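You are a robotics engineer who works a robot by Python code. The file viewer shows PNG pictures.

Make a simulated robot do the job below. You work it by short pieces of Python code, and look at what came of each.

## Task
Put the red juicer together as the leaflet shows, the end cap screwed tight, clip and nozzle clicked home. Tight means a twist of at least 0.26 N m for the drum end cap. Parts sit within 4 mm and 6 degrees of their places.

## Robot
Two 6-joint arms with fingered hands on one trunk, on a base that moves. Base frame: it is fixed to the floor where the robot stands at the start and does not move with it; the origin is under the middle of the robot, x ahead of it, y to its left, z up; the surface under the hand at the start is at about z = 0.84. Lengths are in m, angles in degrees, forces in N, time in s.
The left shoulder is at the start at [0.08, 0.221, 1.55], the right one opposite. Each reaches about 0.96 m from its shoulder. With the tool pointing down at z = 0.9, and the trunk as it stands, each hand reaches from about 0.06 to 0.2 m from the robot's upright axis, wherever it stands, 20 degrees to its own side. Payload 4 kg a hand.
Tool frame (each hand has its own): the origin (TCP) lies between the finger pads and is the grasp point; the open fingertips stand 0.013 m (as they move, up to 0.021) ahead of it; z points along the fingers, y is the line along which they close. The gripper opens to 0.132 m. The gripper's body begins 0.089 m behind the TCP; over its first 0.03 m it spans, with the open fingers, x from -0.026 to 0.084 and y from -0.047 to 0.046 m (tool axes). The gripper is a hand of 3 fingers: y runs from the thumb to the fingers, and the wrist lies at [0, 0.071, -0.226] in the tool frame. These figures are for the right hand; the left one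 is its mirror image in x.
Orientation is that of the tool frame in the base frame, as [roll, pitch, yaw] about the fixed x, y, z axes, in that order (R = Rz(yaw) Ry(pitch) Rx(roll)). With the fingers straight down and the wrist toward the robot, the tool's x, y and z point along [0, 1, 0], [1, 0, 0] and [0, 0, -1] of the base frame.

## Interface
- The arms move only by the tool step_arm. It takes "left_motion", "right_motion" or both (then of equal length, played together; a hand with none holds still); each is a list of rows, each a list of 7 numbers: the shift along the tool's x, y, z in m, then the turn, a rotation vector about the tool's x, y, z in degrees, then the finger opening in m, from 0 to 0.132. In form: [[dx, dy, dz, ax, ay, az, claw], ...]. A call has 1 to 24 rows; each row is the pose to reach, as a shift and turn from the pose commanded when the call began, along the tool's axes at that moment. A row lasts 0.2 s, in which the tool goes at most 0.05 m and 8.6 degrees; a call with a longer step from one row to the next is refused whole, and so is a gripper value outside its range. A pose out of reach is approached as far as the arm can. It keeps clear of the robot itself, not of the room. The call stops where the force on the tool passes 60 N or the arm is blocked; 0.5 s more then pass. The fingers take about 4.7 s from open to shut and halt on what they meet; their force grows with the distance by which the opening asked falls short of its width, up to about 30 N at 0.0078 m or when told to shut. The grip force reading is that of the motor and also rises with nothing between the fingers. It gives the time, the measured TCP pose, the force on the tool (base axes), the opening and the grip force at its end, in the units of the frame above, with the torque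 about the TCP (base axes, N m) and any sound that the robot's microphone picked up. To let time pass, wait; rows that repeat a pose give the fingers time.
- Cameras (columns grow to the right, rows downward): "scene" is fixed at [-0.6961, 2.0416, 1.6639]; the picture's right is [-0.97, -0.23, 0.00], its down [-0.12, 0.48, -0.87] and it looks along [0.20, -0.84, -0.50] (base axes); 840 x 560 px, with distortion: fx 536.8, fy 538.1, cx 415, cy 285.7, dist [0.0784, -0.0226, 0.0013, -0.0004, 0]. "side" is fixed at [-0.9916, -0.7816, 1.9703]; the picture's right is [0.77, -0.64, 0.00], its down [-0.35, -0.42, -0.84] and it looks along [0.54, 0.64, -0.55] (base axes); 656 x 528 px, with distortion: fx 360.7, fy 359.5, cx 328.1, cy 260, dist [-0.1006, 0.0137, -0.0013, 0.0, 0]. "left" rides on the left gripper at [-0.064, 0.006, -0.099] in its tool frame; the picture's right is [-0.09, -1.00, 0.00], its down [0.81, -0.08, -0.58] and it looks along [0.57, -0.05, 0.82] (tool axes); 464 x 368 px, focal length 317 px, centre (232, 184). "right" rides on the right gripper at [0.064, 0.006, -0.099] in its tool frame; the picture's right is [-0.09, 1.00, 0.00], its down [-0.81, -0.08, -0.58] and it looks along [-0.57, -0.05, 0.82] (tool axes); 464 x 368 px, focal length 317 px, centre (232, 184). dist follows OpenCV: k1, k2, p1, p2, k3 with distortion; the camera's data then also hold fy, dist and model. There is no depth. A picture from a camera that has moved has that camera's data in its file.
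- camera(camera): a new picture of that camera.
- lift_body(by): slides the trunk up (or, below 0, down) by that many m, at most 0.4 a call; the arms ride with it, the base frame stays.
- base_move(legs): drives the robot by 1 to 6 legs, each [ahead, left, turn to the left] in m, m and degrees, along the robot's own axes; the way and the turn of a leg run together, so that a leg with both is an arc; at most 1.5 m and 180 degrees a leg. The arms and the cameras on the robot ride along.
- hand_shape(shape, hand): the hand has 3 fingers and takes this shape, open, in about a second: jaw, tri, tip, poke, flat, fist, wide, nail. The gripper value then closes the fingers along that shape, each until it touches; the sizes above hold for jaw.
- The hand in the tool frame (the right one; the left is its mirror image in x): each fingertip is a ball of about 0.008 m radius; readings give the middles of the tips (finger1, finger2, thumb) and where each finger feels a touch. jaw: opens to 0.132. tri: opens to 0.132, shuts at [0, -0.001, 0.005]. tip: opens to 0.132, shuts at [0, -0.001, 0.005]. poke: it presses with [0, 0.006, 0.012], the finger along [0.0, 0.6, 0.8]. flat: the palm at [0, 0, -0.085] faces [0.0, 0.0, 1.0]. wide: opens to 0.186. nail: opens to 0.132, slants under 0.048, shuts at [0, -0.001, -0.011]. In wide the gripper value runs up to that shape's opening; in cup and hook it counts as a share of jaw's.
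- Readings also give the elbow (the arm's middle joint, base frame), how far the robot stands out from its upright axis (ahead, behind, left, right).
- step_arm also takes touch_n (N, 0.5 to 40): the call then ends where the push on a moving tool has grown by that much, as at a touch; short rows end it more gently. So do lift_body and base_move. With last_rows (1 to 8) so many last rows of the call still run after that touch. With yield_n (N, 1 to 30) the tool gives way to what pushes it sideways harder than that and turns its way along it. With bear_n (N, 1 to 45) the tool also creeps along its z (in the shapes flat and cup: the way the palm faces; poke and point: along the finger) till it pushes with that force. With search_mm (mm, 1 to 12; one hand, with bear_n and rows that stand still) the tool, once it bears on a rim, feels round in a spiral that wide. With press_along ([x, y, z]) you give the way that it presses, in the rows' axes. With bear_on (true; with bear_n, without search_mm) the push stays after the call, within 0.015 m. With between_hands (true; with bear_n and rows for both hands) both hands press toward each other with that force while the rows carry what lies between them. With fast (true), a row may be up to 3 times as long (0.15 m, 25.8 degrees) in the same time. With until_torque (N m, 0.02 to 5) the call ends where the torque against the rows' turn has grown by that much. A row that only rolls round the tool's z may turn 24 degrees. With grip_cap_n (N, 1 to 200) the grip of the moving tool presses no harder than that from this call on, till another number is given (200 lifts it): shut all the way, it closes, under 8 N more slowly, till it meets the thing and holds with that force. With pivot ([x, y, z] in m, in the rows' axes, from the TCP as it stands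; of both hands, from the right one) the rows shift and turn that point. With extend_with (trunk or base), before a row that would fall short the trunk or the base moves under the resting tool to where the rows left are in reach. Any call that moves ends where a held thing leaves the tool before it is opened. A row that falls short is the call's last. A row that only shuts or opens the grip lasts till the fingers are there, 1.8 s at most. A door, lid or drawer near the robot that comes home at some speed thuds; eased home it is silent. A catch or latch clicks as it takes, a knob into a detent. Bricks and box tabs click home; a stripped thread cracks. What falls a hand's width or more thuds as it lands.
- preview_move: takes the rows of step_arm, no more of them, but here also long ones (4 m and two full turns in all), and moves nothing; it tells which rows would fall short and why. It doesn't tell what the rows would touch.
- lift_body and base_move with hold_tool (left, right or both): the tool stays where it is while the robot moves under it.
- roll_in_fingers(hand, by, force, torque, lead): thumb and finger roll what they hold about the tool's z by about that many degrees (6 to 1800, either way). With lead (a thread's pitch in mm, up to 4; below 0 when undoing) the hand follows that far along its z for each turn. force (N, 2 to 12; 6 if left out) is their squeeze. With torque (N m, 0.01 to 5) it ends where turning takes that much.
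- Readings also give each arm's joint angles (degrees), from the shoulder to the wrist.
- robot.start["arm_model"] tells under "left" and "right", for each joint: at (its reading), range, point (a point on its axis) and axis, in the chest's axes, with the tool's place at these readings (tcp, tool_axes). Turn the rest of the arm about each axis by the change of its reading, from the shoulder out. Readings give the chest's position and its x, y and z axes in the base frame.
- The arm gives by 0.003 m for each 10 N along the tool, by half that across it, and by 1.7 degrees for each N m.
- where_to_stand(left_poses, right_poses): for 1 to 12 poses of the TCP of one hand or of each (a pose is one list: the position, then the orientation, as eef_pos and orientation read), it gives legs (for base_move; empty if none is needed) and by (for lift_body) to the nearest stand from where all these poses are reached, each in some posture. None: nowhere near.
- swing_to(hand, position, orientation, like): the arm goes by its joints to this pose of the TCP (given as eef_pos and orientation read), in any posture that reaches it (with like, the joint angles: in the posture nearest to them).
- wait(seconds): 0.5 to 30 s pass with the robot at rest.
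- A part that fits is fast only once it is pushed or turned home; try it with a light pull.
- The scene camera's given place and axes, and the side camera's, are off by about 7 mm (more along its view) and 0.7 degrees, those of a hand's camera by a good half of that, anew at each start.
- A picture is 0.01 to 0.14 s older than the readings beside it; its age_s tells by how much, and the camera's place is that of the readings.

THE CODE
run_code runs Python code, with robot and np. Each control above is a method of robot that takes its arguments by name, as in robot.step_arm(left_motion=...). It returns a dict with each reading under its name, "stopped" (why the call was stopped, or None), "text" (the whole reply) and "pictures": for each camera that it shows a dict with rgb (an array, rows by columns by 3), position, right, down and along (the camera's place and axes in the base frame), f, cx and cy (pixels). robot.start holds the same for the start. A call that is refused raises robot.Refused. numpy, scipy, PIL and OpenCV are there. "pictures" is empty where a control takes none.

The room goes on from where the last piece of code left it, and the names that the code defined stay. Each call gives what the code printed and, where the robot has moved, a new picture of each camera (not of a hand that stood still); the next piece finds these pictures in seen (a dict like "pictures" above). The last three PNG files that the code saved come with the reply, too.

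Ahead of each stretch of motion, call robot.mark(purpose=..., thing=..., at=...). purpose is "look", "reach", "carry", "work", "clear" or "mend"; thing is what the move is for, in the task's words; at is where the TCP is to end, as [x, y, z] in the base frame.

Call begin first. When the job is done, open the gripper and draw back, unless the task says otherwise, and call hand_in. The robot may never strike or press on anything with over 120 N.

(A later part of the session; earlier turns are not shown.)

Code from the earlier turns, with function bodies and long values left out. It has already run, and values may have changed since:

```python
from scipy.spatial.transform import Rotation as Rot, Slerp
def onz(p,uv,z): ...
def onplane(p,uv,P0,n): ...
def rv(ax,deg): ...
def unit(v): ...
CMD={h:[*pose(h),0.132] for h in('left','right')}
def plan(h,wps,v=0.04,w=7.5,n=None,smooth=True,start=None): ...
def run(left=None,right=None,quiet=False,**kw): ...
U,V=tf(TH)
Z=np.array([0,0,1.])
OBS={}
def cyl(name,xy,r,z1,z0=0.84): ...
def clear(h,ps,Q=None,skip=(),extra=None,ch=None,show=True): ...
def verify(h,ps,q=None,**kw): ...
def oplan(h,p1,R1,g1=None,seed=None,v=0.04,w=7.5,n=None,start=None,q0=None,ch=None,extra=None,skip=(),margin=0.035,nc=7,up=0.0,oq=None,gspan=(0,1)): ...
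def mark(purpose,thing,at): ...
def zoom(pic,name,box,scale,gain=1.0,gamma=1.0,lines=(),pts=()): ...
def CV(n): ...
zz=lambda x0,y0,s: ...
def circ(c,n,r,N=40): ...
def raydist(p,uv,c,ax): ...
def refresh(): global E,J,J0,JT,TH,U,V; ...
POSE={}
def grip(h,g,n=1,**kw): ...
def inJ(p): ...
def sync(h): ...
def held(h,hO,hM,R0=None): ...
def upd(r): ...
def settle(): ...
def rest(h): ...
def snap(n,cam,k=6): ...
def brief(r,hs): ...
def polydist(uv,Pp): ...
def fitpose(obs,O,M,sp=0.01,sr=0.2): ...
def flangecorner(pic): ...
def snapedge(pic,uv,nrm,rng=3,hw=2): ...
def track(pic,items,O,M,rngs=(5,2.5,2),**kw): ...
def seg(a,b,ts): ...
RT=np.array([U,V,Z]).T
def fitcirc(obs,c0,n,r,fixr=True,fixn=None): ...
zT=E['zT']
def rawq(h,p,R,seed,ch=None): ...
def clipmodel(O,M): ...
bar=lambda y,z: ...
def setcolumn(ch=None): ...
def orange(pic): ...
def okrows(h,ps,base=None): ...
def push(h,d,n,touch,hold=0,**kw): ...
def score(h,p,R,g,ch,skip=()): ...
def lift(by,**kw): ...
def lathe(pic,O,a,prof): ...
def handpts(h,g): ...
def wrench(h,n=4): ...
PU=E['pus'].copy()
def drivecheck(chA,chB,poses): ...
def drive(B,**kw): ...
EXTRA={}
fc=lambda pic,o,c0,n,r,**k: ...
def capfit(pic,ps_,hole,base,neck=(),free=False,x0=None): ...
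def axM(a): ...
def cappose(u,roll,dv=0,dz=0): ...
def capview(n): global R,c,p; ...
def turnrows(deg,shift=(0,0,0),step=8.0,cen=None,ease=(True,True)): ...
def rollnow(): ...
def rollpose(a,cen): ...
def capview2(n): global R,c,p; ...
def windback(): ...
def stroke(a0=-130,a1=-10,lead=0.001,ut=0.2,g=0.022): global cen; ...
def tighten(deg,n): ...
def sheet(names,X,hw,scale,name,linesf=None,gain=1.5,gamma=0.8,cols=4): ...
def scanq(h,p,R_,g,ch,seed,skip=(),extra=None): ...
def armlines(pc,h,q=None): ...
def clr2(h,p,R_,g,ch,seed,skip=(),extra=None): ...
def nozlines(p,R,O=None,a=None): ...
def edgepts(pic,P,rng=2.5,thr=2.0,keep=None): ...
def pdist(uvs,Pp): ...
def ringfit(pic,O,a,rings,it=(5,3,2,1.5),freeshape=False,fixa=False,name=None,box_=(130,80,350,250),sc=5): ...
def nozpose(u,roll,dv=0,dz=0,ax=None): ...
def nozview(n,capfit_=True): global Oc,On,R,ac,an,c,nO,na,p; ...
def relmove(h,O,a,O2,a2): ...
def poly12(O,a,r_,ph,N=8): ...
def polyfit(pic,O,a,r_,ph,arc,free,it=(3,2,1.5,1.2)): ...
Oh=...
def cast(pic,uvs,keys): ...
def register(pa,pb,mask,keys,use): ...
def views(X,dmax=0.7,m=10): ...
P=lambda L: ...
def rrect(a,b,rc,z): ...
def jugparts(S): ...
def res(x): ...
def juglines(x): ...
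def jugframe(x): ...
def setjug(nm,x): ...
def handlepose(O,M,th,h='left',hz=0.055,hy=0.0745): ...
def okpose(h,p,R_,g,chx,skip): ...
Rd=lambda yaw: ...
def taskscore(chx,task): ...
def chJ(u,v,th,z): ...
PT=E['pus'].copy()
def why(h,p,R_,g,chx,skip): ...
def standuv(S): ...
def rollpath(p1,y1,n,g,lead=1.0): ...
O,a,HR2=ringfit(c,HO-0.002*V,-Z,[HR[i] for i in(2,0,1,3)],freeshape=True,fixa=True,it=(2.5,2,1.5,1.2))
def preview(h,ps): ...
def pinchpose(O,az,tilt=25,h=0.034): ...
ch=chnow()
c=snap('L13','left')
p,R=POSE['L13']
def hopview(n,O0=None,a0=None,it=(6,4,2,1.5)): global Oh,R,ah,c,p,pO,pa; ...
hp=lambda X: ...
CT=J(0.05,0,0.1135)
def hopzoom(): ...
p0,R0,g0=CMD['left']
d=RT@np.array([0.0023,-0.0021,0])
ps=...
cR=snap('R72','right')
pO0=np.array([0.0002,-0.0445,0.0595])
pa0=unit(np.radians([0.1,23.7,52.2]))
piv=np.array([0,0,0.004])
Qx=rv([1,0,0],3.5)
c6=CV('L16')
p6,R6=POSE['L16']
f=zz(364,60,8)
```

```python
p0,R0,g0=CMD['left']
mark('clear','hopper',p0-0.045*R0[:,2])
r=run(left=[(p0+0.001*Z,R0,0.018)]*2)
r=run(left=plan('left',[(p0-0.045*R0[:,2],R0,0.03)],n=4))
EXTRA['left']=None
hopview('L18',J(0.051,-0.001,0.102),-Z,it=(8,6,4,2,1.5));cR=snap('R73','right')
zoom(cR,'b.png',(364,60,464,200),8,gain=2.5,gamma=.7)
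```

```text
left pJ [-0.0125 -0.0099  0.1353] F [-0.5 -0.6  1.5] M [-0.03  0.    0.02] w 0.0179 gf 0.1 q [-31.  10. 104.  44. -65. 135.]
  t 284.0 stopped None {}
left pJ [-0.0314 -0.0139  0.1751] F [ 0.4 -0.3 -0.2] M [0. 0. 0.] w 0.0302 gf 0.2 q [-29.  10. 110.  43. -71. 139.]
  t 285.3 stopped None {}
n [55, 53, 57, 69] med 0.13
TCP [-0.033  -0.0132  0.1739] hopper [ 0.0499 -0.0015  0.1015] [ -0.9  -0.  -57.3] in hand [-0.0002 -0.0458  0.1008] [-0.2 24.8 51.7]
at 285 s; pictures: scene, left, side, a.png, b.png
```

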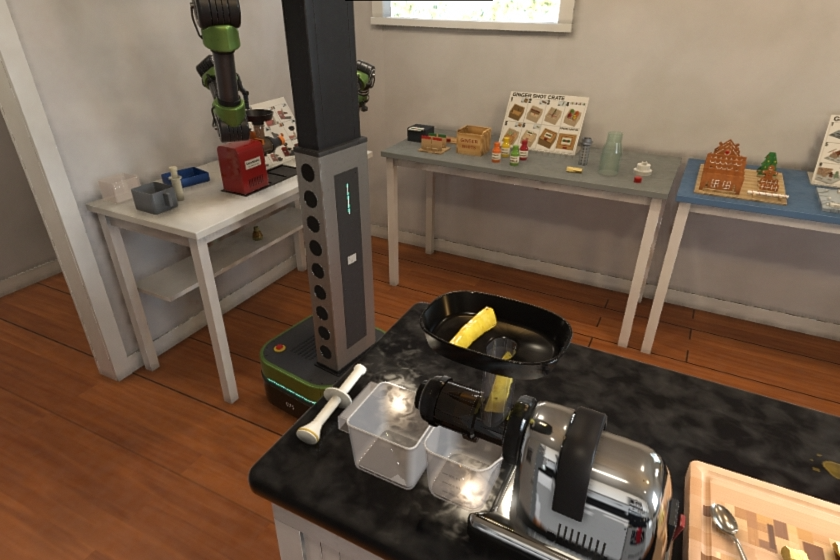

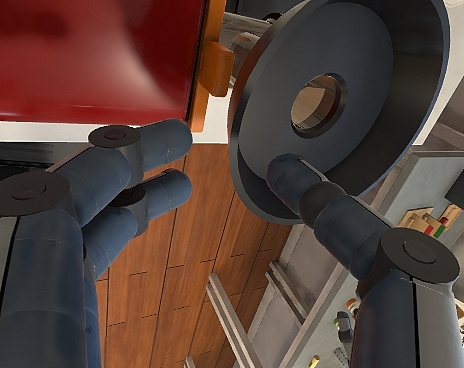

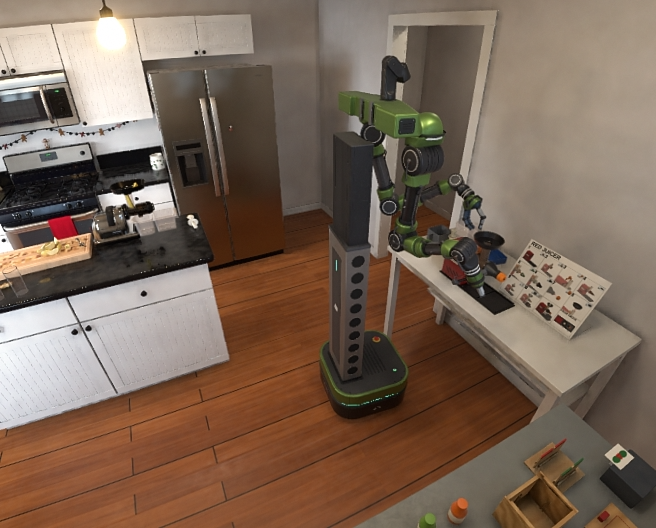

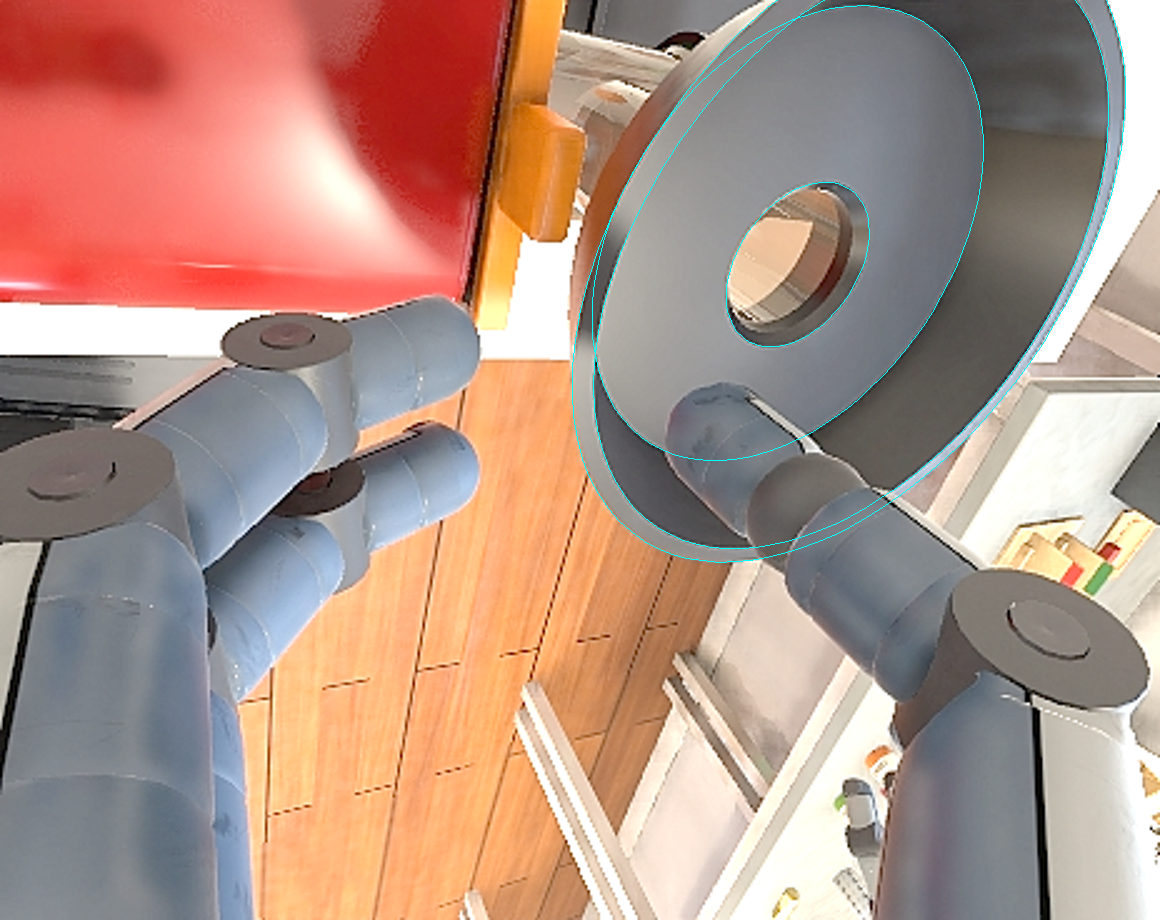

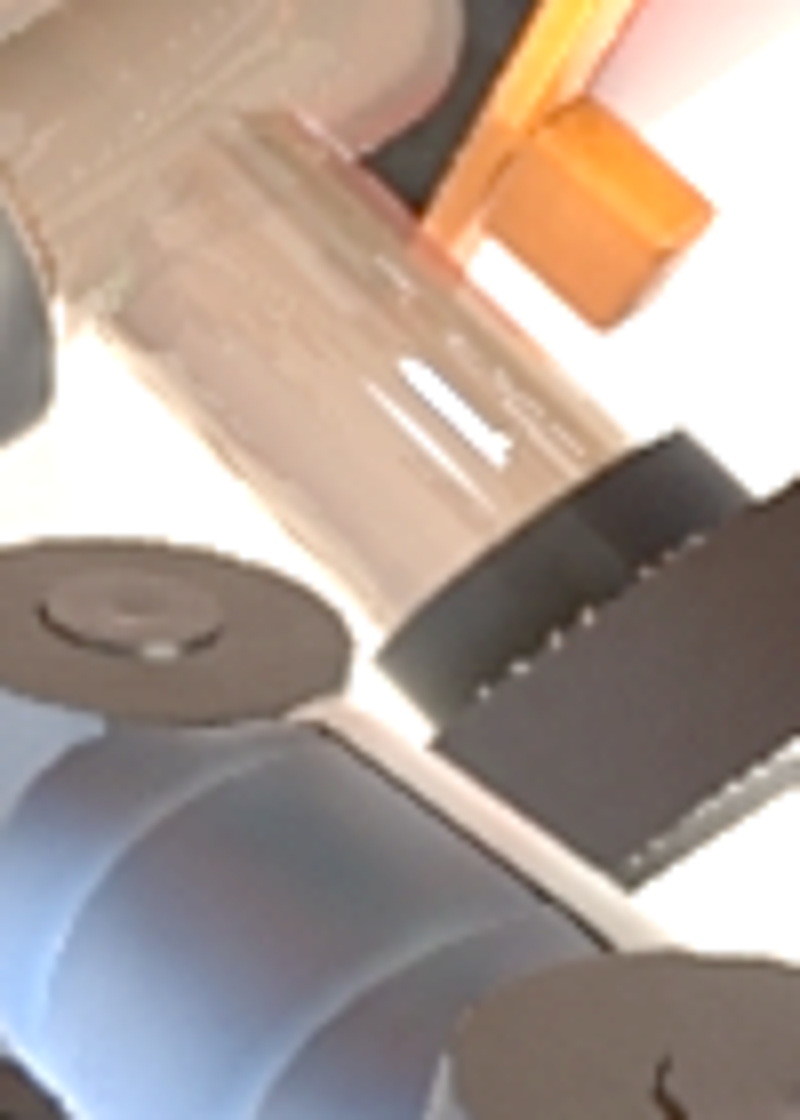

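```python
HS_=Oh.copy();cyl('hopper2',J(0.0505,-0.001,0),0.0723,J0[2]+0.148,J0[2]+0.118)
Rpu=Rd(-140)
ps=oplan('left',PT+0.03*Z,Rpu,0.05,seed=[-1,12,83,25,-63,139],margin=0.04)
print([inJ(x[0]).round(3).tolist() for x in ps[::2]],why('left',PU+0.113*Z,Rpu,0.046,ch,('pusher','pusher2')))
mark('reach','pusher',PU+0.113*Z)
r=run(left=ps)
c=snap('L19','left');p,R=POSE['L19'];print(inJ(p))
pprof=[(0,.0175),(.087,.0175),(.087,.0245),(.091,.0245),(.091,.012),(.118,.012),(.124,.016),(.131,.016),(.134,.012)]
zoom(c,'a.png',(130,0,340,200),5,gain=1,gamma=1.3,lines=lathe(c,PU,Z,pprof)+[circ(PU+h*Z,Z,r_) for h,r_ in((.091,.0245),(.127,.016))])
bk=sheet(['L8','L5','L7'],PU+0.09*Z,70,3.5,'b.png',lambda pc:lathe(pc,PU,Z,pprof)[:2],gain=1,gamma=1.3,cols=3)
```

```text
rows 11 maxerr 0.0000 at 8 qmin [-26.  10.  84.  27. -76. 136.] qmax [ -1.  15. 112.  44. -69. 140.] end [ -1.  15.  84.  27. -69. 136.] maxstep 5.0
clear {'pusher': (0.022, 10, 'fing'), 'hopper2': (0.031, 0, 'fing')}
[[-0.049, -0.006, 0.18], [-0.108, 0.026, 0.165], [-0.163, 0.059, 0.124], [-0.219, 0.092, 0.083], [-0.275, 0.123, 0.042], [-0.309, 0.143, 0.012]] ([-2, 15, 76, 28, -62, 132], 'jug', 0.024, 'fing')
left pJ [-0.3065  0.1434  0.0112] F [ 0.1  1.3 -0.1] M [ 0.01  0.03 -0.01] w 0.0494 gf 0.0 q [ -2.  14.  85.  27. -69. 136.]
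  t 288.1 stopped None {}
[-0.3073  0.1421  0.0128]
at 288 s; pictures: scene, left, side, a.png, b.png
```

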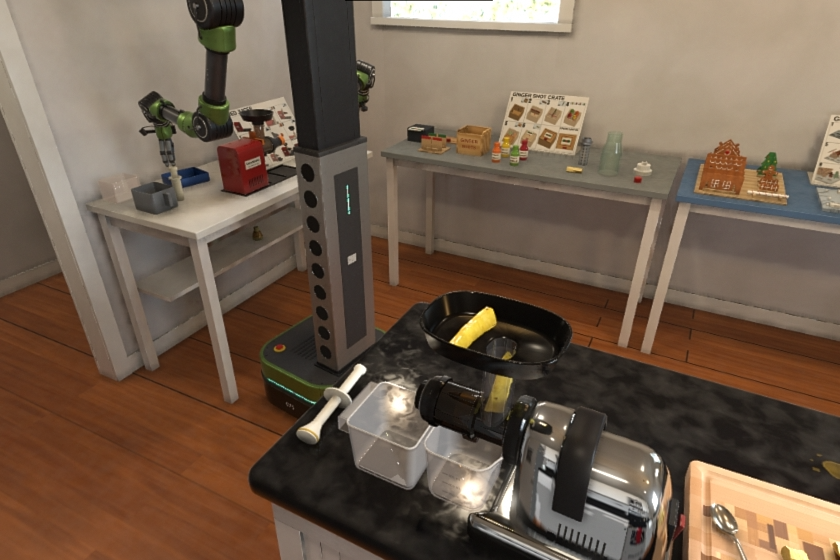

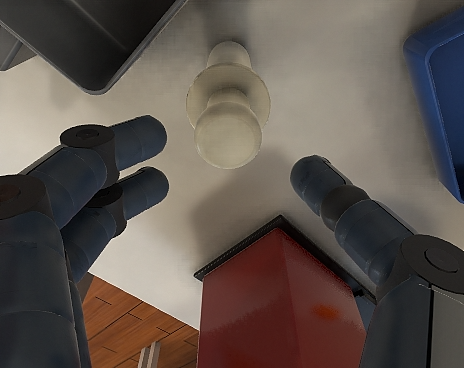

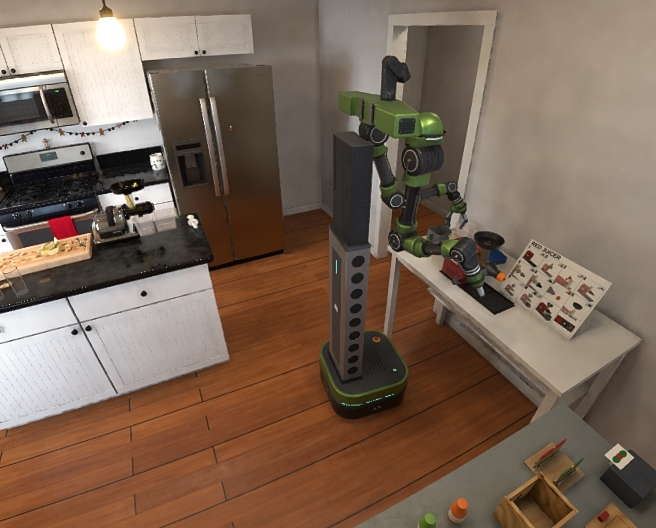

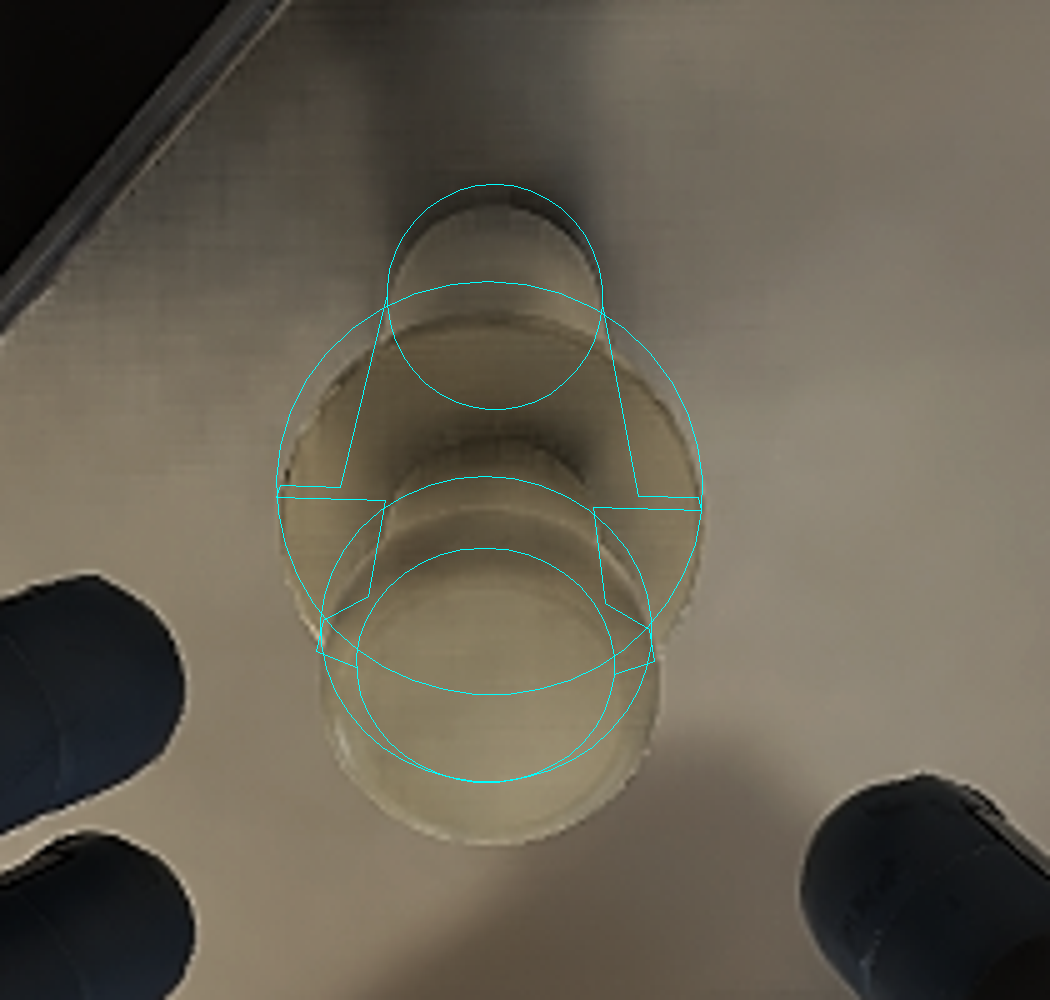

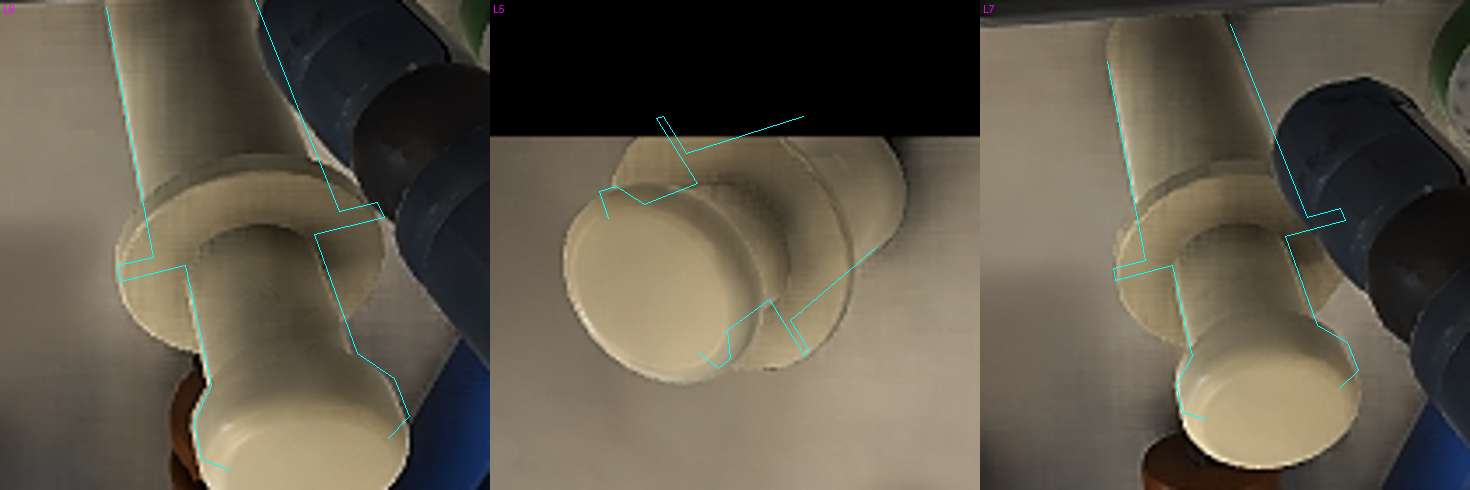

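```python
f=zz(130,0,5);A=lambda L:[(c,f(*x)) for x in L];P=lambda L:[bk(*x) for x in L]
cc,rr,e=fitcirc(A([(495,203),(430,230),(560,228),(398,275),(594,280)]),PU,Z,.017,fixr=False,fixn=True);print('base',inJ(cc),rr,e)
cc,rr,e=fitcirc(A([(490,322),(283,520),(700,530),(345,385),(640,385),(305,620),(680,620)])+P([(265,170),(121,275),(384,240),(170,200),(345,192),(170,343),(350,310),(1230,175),(1118,265),(1160,338),(853,262),(820,180),(790,367),(615,175)]),PU+.092*Z,Z,.024,fixr=False);print('collar top',inJ(cc),cc[2]-zT,rr,e);PC=cc.copy();rcol=rr
cc,rr,e=fitcirc(A([(490,846),(350,770),(630,775),(410,826),(570,828)])+P([(410,450),(1265,468),(1200,445),(1340,440),(564,250),(590,330),(660,380)]),PU+.135*Z,Z,.016,fixr=False);print('knob top',inJ(cc),cc[2]-zT,rr,e)
cc,rr,e=fitcirc(A([(490,437),(420,468),(565,465)])+P([(255,224),(205,243),(305,234),(1228,222)]),PU+.092*Z,Z,.012,fixr=False);print('neck root',inJ(cc),cc[2]-zT,rr,e)
```

```text
base [-0.3075  0.1416 -0.1517] 0.016749184144826762 0.2
collar top [-0.3075  0.1421 -0.0572] 0.09452567237845144 0.02373452692912615 1.8
knob top [-0.3073  0.1422 -0.0173] 0.1344241111627853 0.01595002097536308 2.7
neck root [-0.308   0.1427 -0.0585] 0.09320538097964148 0.01031343431441268 1.4
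at 288 s; pictures: none, as the robot has not moved
```

```python
PU=J(-0.3075,0.142,0);PU[2]=zT
off=CMD['left'][0]-p;print(RT.T@off)
pg=PU+0.1145*Z-0.0018*Rpu[:,1]+off
ps=plan('left',[(pg+0.025*Z,Rpu,0.047),(pg,Rpu,0.04)],v=0.016)
r=run(left=ps)
c=snap('L20','left');p,R=POSE['L20'];print(inJ(p))
PR=[(0,.0168,0.3),(.094,.0237,0.0),(.1345,.016,None)]
def puslines(O,a): return [circ(O-a*h,a,r_) for h,r_,_ in PR]
zoom(c,'a.png',(130,20,340,280),4,gain=1.3,gamma=1.0,lines=puslines(p+R@[0,0.0018,0.1145],R[:,2]))
```

```text
[-0.0018  0.0008 -0.0007]
left pJ [-0.3056  0.1438 -0.0389] F [-0.1  0.1  0.5] M [-0.03  0.   -0.03] w 0.0401 gf 0.1 q [ -2.  15.  76.  29. -62. 132.]
  t 289.6 stopped None {}
[-0.3063  0.1431 -0.0389]
at 290 s; pictures: scene, left, side, a.png
```

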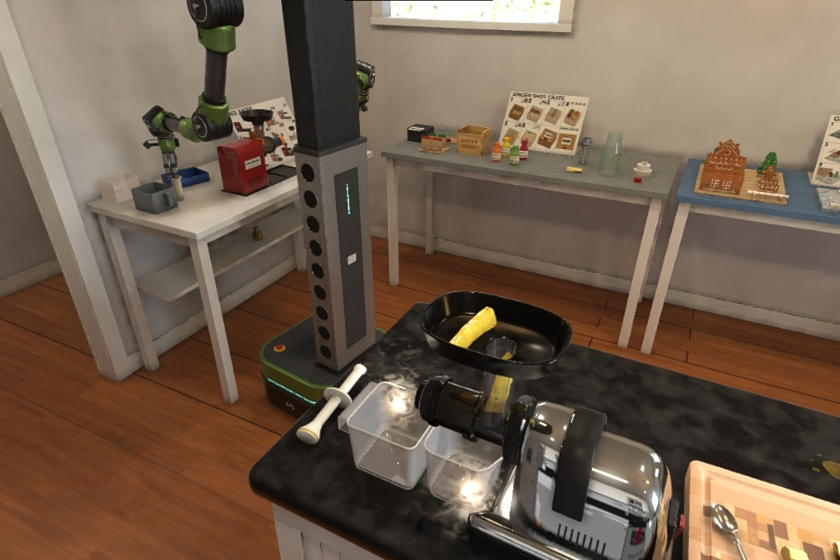

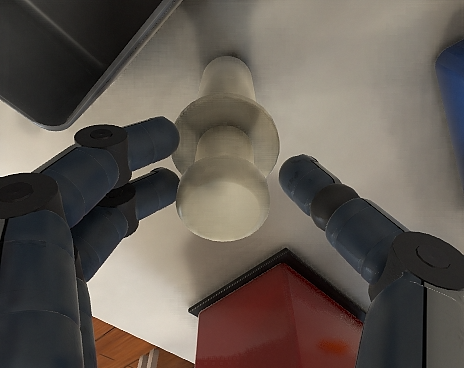

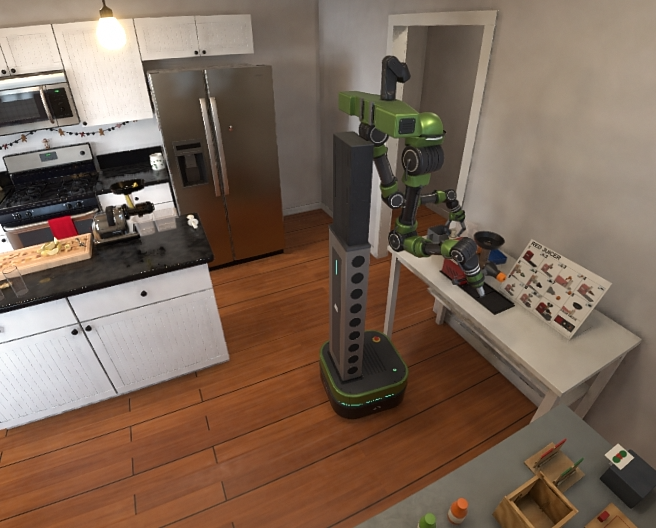

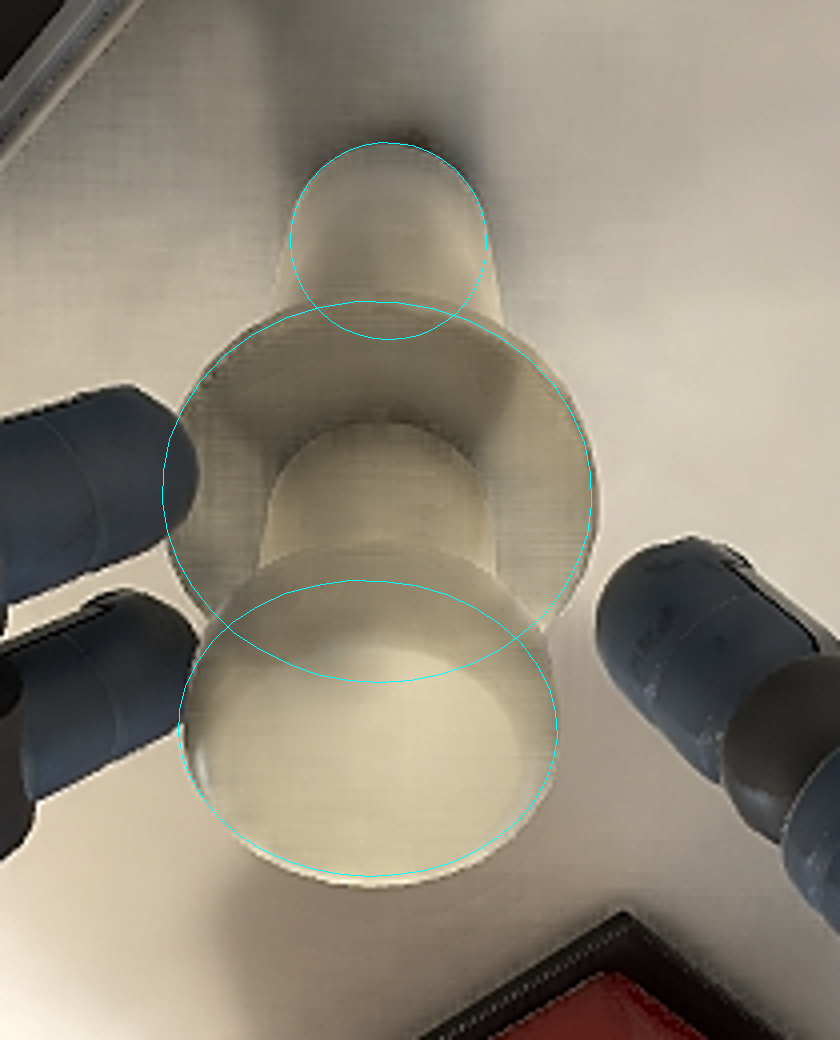

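```python
O,a,PR2=ringfit(c,np.r_[(p+R@[0,0.0016,0])[:2],zT],-Z,[(0,.0168,0.2),(.094,.024,0.3),(.1345,.016,-3)],freeshape=True,fixa=True,it=(3,2,1.5));print([np.round(x[:2],4) for x in PR2],(R.T@(O-p)).round(4))
uO=R.T@(O-p);ua=R.T@a
r=grip('left',0.006,2,grip_cap_n=20)
mark('carry','pusher',J(0.0505,-0.001,0.148))
p0,R0,g0=CMD['left']
r=run(left=[(p0+d*Z,R0,g0) for d in(0.004,0.014,0.03)])
def pusview(n,O0=None,a0=None,it=(6,4,2,1.5),extra=()):
    global c,p,R,uO,ua,Ou,au
    c=snap(n,'left');p,R=POSE[n]
    Ou,au,_=ringfit(c,p+R@uO if O0 is None else O0,R@ua if a0 is None else a0,PR2,it=it);uO=R.T@(Ou-p);ua=R.T@au
    print('TCP',inJ(p),'pusher',inJ(Ou),np.degrees(RT.T@au).round(1),'in hand',uO.round(4),np.degrees(ua).round(1))
    zoom(c,'a.png',(130,20,340,280),4,gain=1.3,gamma=1.0,lines=[circ(Ou-au*h,au,r_) for h,r_,_ in PR2]+list(extra))
pusview('L21')
```

```text
n [31, 20, 27] med 0.09
[array([-0.    ,  0.0171]), array([0.0956, 0.0243]), array([0.1347, 0.0153])] [0.0001 0.0019 0.1128]
left pJ [-0.3056  0.1438 -0.0389] F [-0.   0.1 -0. ] M [ 0.01 -0.03 -0.02] w 0.0183 gf 19.9 q [ -2.  15.  76.  29. -62. 132.]
  t 290.8 stopped None {'left_touch': [[-0.0085, 0.0128, 0.005], [0.0077, 0.0113, 0.0041], [-0.0006, -0.01, 0.0033]]}
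[[-0.0122, 0.0169, 0.0043], [0.0122, 0.0149, 0.0039], [-0.0003, -0.0147, 0.0027]]
left pJ [-0.3069  0.1426 -0.0085] F [-0.4 -0.2  0.1] M [-0.01  0.03  0.  ] w 0.0183 gf 20.1 q [ -2.  14.  82.  27. -66. 135.]
  t 291.9 stopped None {'left_touch': [[-0.0085, 0.0131, 0.0045], [0.0083, 0.0108, 0.0033], [-0.0007, -0.0092, 0.0027]]}
n [31, 26, 28] med 0.24
TCP [-0.3071  0.1435 -0.0081] pusher [-0.3032  0.144  -0.1199] [  2.7   1.2 -57.2] in hand [ 0.0021 -0.0032  0.1118] [ 0.8 -2.8 57.2]
at 292 s; pictures: scene, left, side, a.png
```

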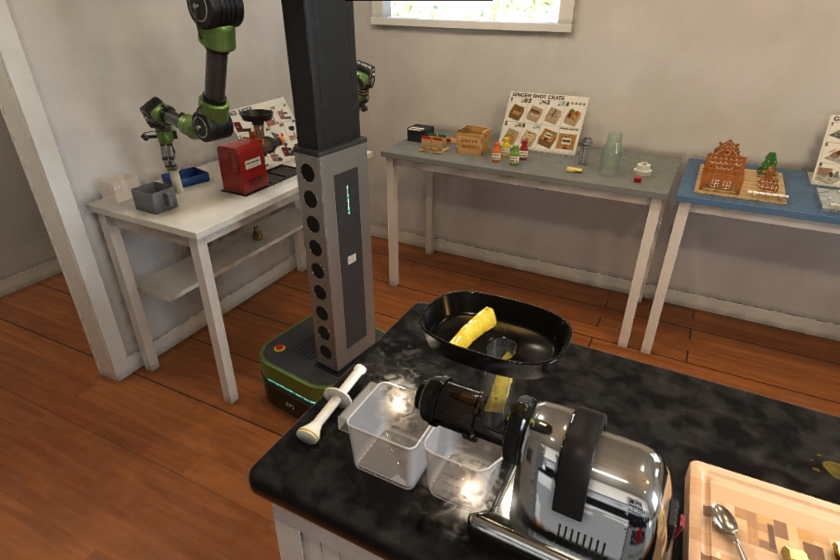

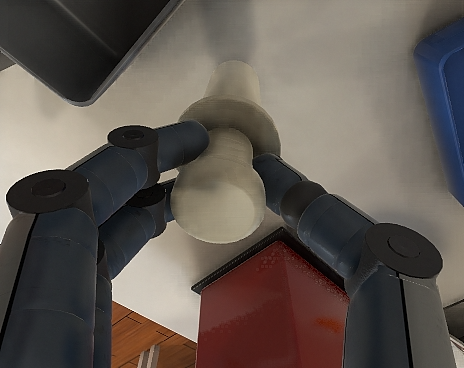

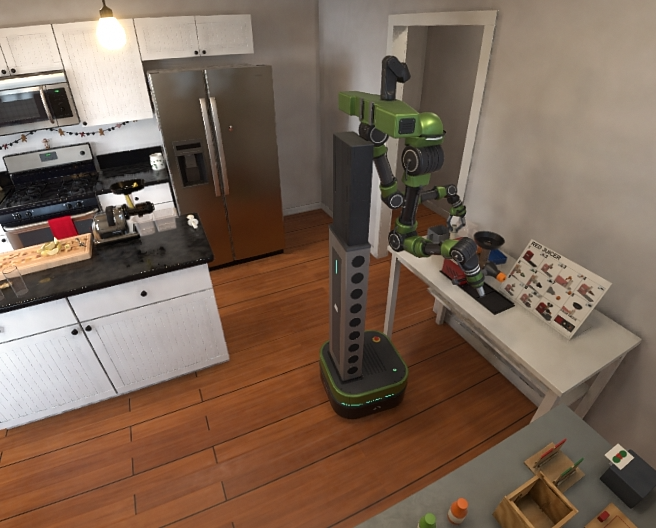

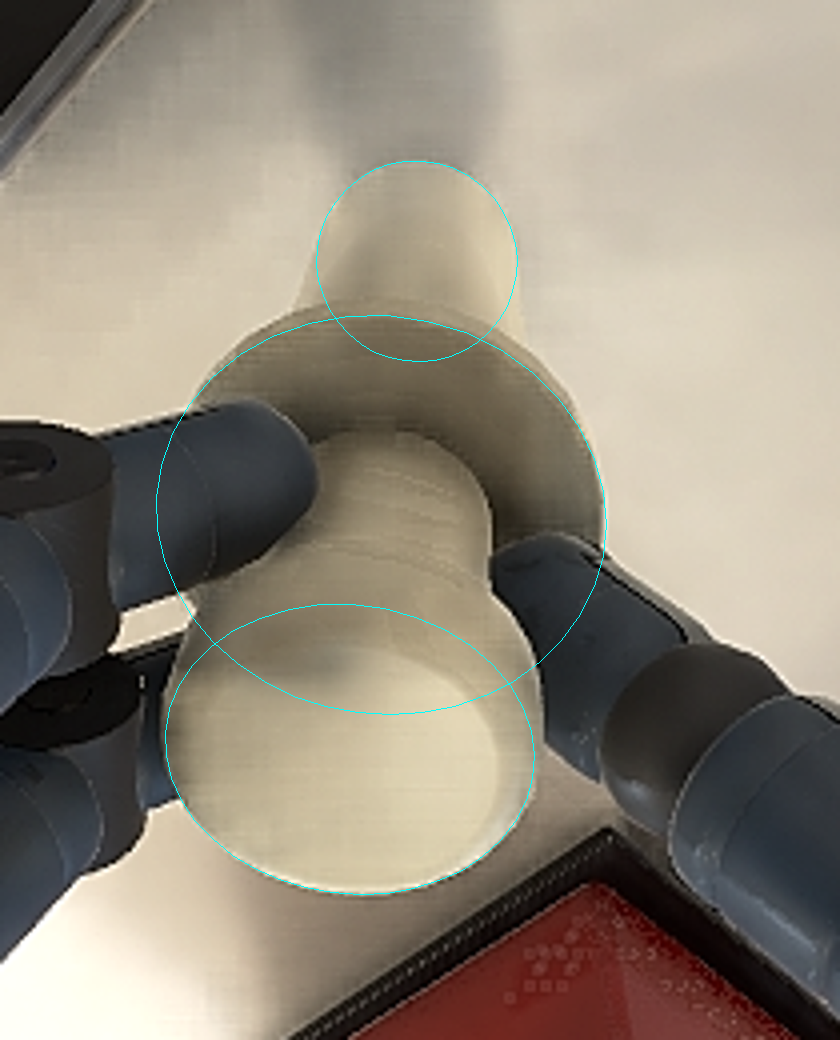

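```python
OBS.pop('pusher',None);OBS.pop('pusher2',None)
HU=np.array([np.r_[uO-ua*h,r_] for h,r_ in((0.012,.02),(.04,.018),(.07,.02),(.09,.025))]);EXTRA['left']=HU
ach=unit(-Z-0.012*U)
def up_(X,yaw):
    R_=Rot.from_rotvec(np.cross(-Z,ach)).as_matrix()@Rd(yaw)@axM(ua).T;return (X-R_@uO,R_,0.006)
ps=plan('left',[up_(J(-0.28,0.135,-0.02),-146),up_(J(-0.17,0.10,0.11),-162),up_(J(-0.05,0.045,0.178),-176),up_(J(0.03,0.008,0.172),-182),up_(J(0.0505,-0.001,0.136),-182)]);Q=verify('left',ps,extra=HU)
```

```text
rows 16 maxerr 0.0000 at 2 qmin [ -42.   16.   83.   23. -105.  136.] qmax [ -2.  41. 100.  27. -69. 147.] end [-42.  40.  85.  24. -96. 146.] maxstep 6.0
clear {'table': (0.043, 0, 'held'), 'jug': (0.041, 0, 'held'), 'chute': (0.014, 15, 'held'), 'hopper2': (-0.02, 15, 'held')}
at 292 s; pictures: none, as the robot has not moved
```

```python
print([inJ(x[0]+x[1]@uO).round(3).tolist() for x in ps[-8:]])
clear('left',ps[:-3],Q[:-3],extra=HU)
r=run(left=ps)
pusview('L22')
Oh,ah,_=ringfit(c,HS_,ach,HR2[:3],it=(6,4,2,1.5));print('hopper',inJ(Oh),'hole',inJ(Oh-ah*.022),np.degrees(RT.T@ah).round(1))
zoom(c,'a.png',(110,0,350,200),5,gain=1.5,gamma=.8,lines=[circ(Ou-au*h,au,r_) for h,r_,_ in PR2[:2]]+[circ(Oh-ah*h,ah,r_,80) for h,r_,_ in HR2])
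```

```text
[[-0.139, 0.086, 0.128], [-0.108, 0.072, 0.145], [-0.077, 0.057, 0.162], [-0.045, 0.043, 0.172], [-0.011, 0.027, 0.175], [0.02, 0.013, 0.165], [0.042, 0.003, 0.151], [0.05, -0.001, 0.136]]
clear {'table': (0.043, 0, 'held'), 'jug': (0.041, 0, 'held'), 'hopper2': (0.019, 12, 'held')}
left pJ [ 0.0564 -0.0033  0.2494] F [-0.3  0.2 -0.9] M [-0.02  0.    0.02] w 0.018 gf 19.7 q [-43.  40.  86.  23. -96. 146.]
  t 295.6 stopped None {'left_touch': [[-0.0081, 0.0127, 0.0049], [0.0072, 0.0101, 0.004], [-0.0009, -0.009, 0.0034]]}
n [31, 21, 21] med 0.3
TCP [ 0.0559 -0.0036  0.2492] pusher [ 0.0511 -0.003   0.1398] [ -1.5  -0.7 -57.3] in hand [ 0.0016 -0.0025  0.1095] [ 1.8 -2.3 57.2]
n [48, 43, 41] med 0.15
hopper [ 0.0495 -0.0017  0.1011] hole [ 0.0498 -0.0014  0.1231] [ -0.9  -0.7 -57.3]
at 296 s; pictures: scene, left, side, a.png
```

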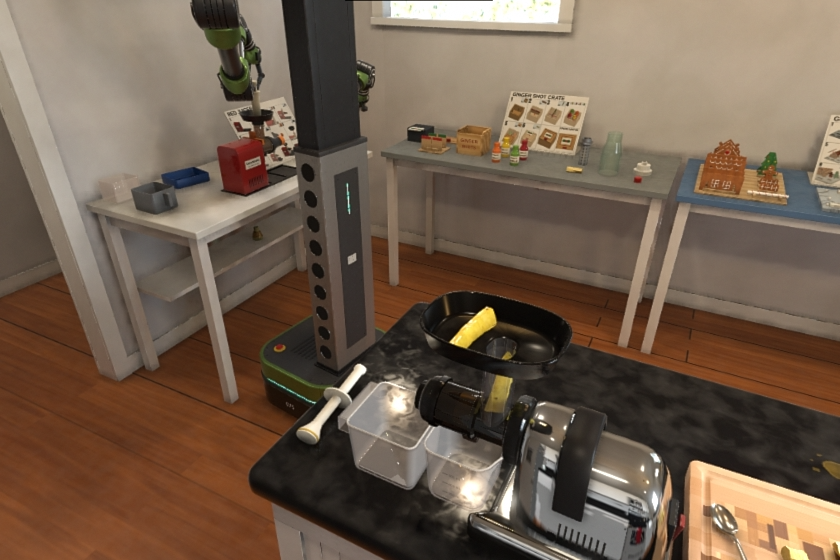

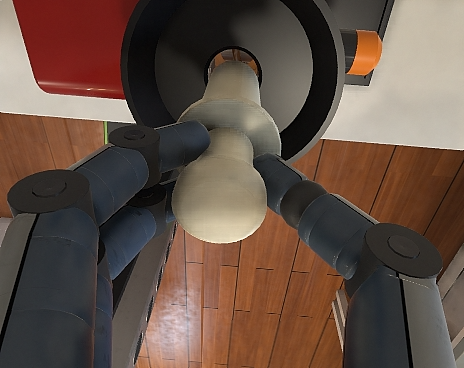

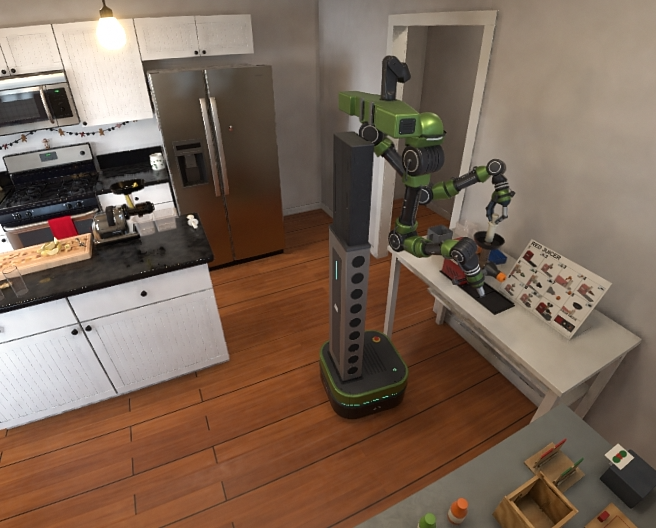

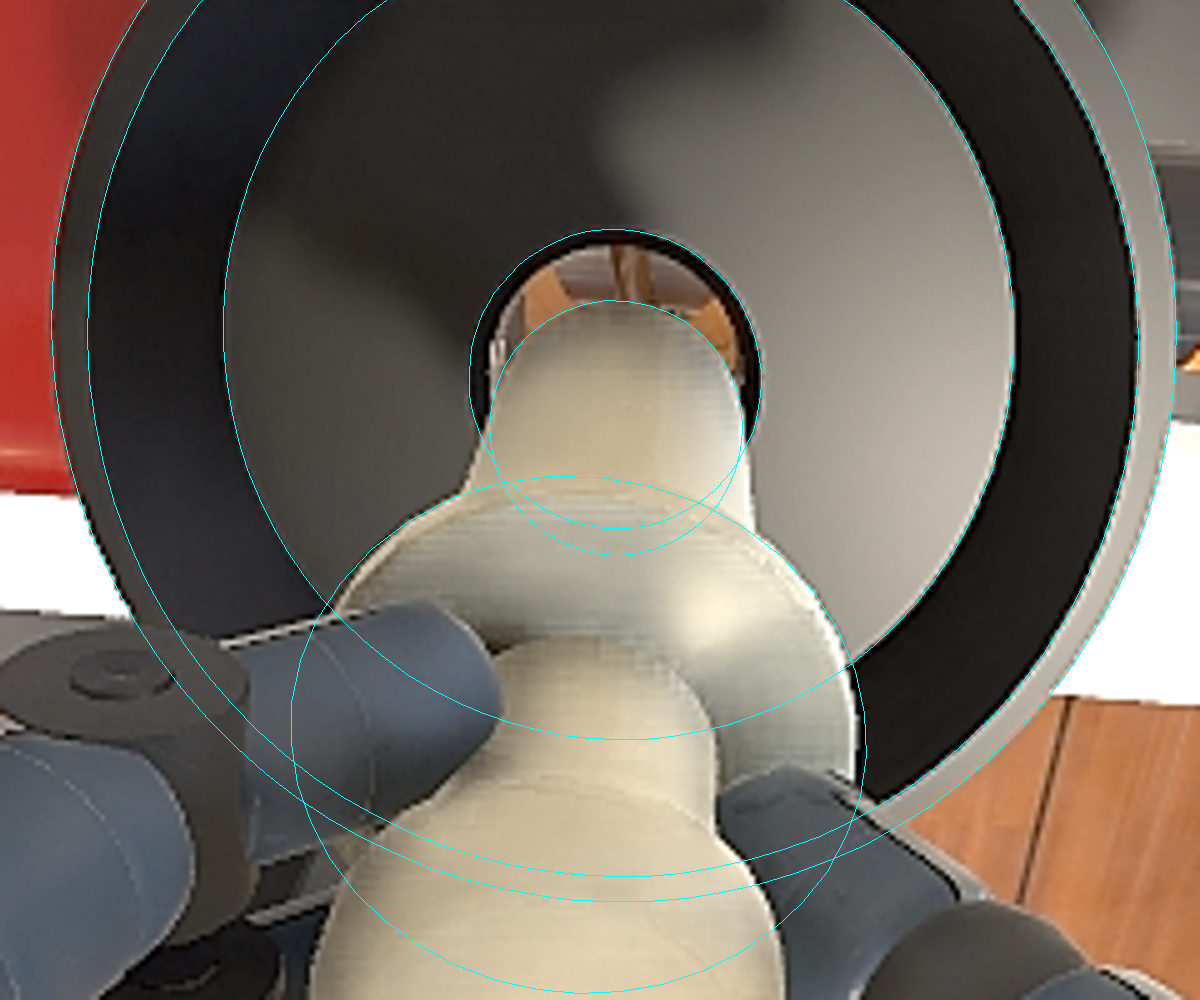

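```python
p0,R0,g0=CMD['left'];d=RT@np.array([-0.0011,0.0023,0]);ach=unit(-Z-0.014*U-0.003*V)
ss=[.003,.007,.012,.017,.022,.027,.035,.045,.055,.065,.075,.085,.093,.098,.101,.103,.105,.107,.109]
ps=[(p0+d*min(1,(i+1)/2)+ach*s,R0,g0) for i,s in enumerate(ss)];verify('left',ps,skip=('hopper2','chute'))
r=run(left=ps,touch_n=2.5)
c=snap('L23','left');p,R=POSE['L23'];print(inJ(p));cR=snap('R74','right')
Oh,ah,_=ringfit(c,HS_,ach,HR2[:3],it=(8,6,4,2,1.5));print('hopper',inJ(Oh),np.degrees(RT.T@ah).round(1))
zoom(cR,'b.png',(334,40,464,200),6,gain=2,gamma=.7)
```

```text
rows 19 maxerr 0.0001 at 12 qmin [-42.  34.  78.  24. -95. 140.] qmax [-41.  40.  85.  24. -83. 145.] end [-41.  34.  78.  24. -83. 140.] maxstep 1.0
clear {}
left pJ [0.054  0.0011 0.1441] F [-0.4 -0.9 -0.2] M [-0.03 -0.03  0.  ] w 0.0181 gf 19.7 q [-42.  34.  79.  23. -84. 140.]
  t 301.1 stopped stopped in row 19 (left hand): the force on the tool changed by as much as was asked; the commanded pose now lies on the row's line, as far along as the tool got {'left_touch': [[-0.0085, 0.0123, 0.0042], [0.0081, 0.0101, 0.0044], [-0.0013, -0.0103, 0.0027]]}
[0.0539 0.0003 0.1444]
n [54, 45, 52] med 0.19
hopper [ 0.0512 -0.0008  0.1012] [ -1.1  -0.1 -57.3]
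at 301 s; pictures: scene, left, side, b.png
```

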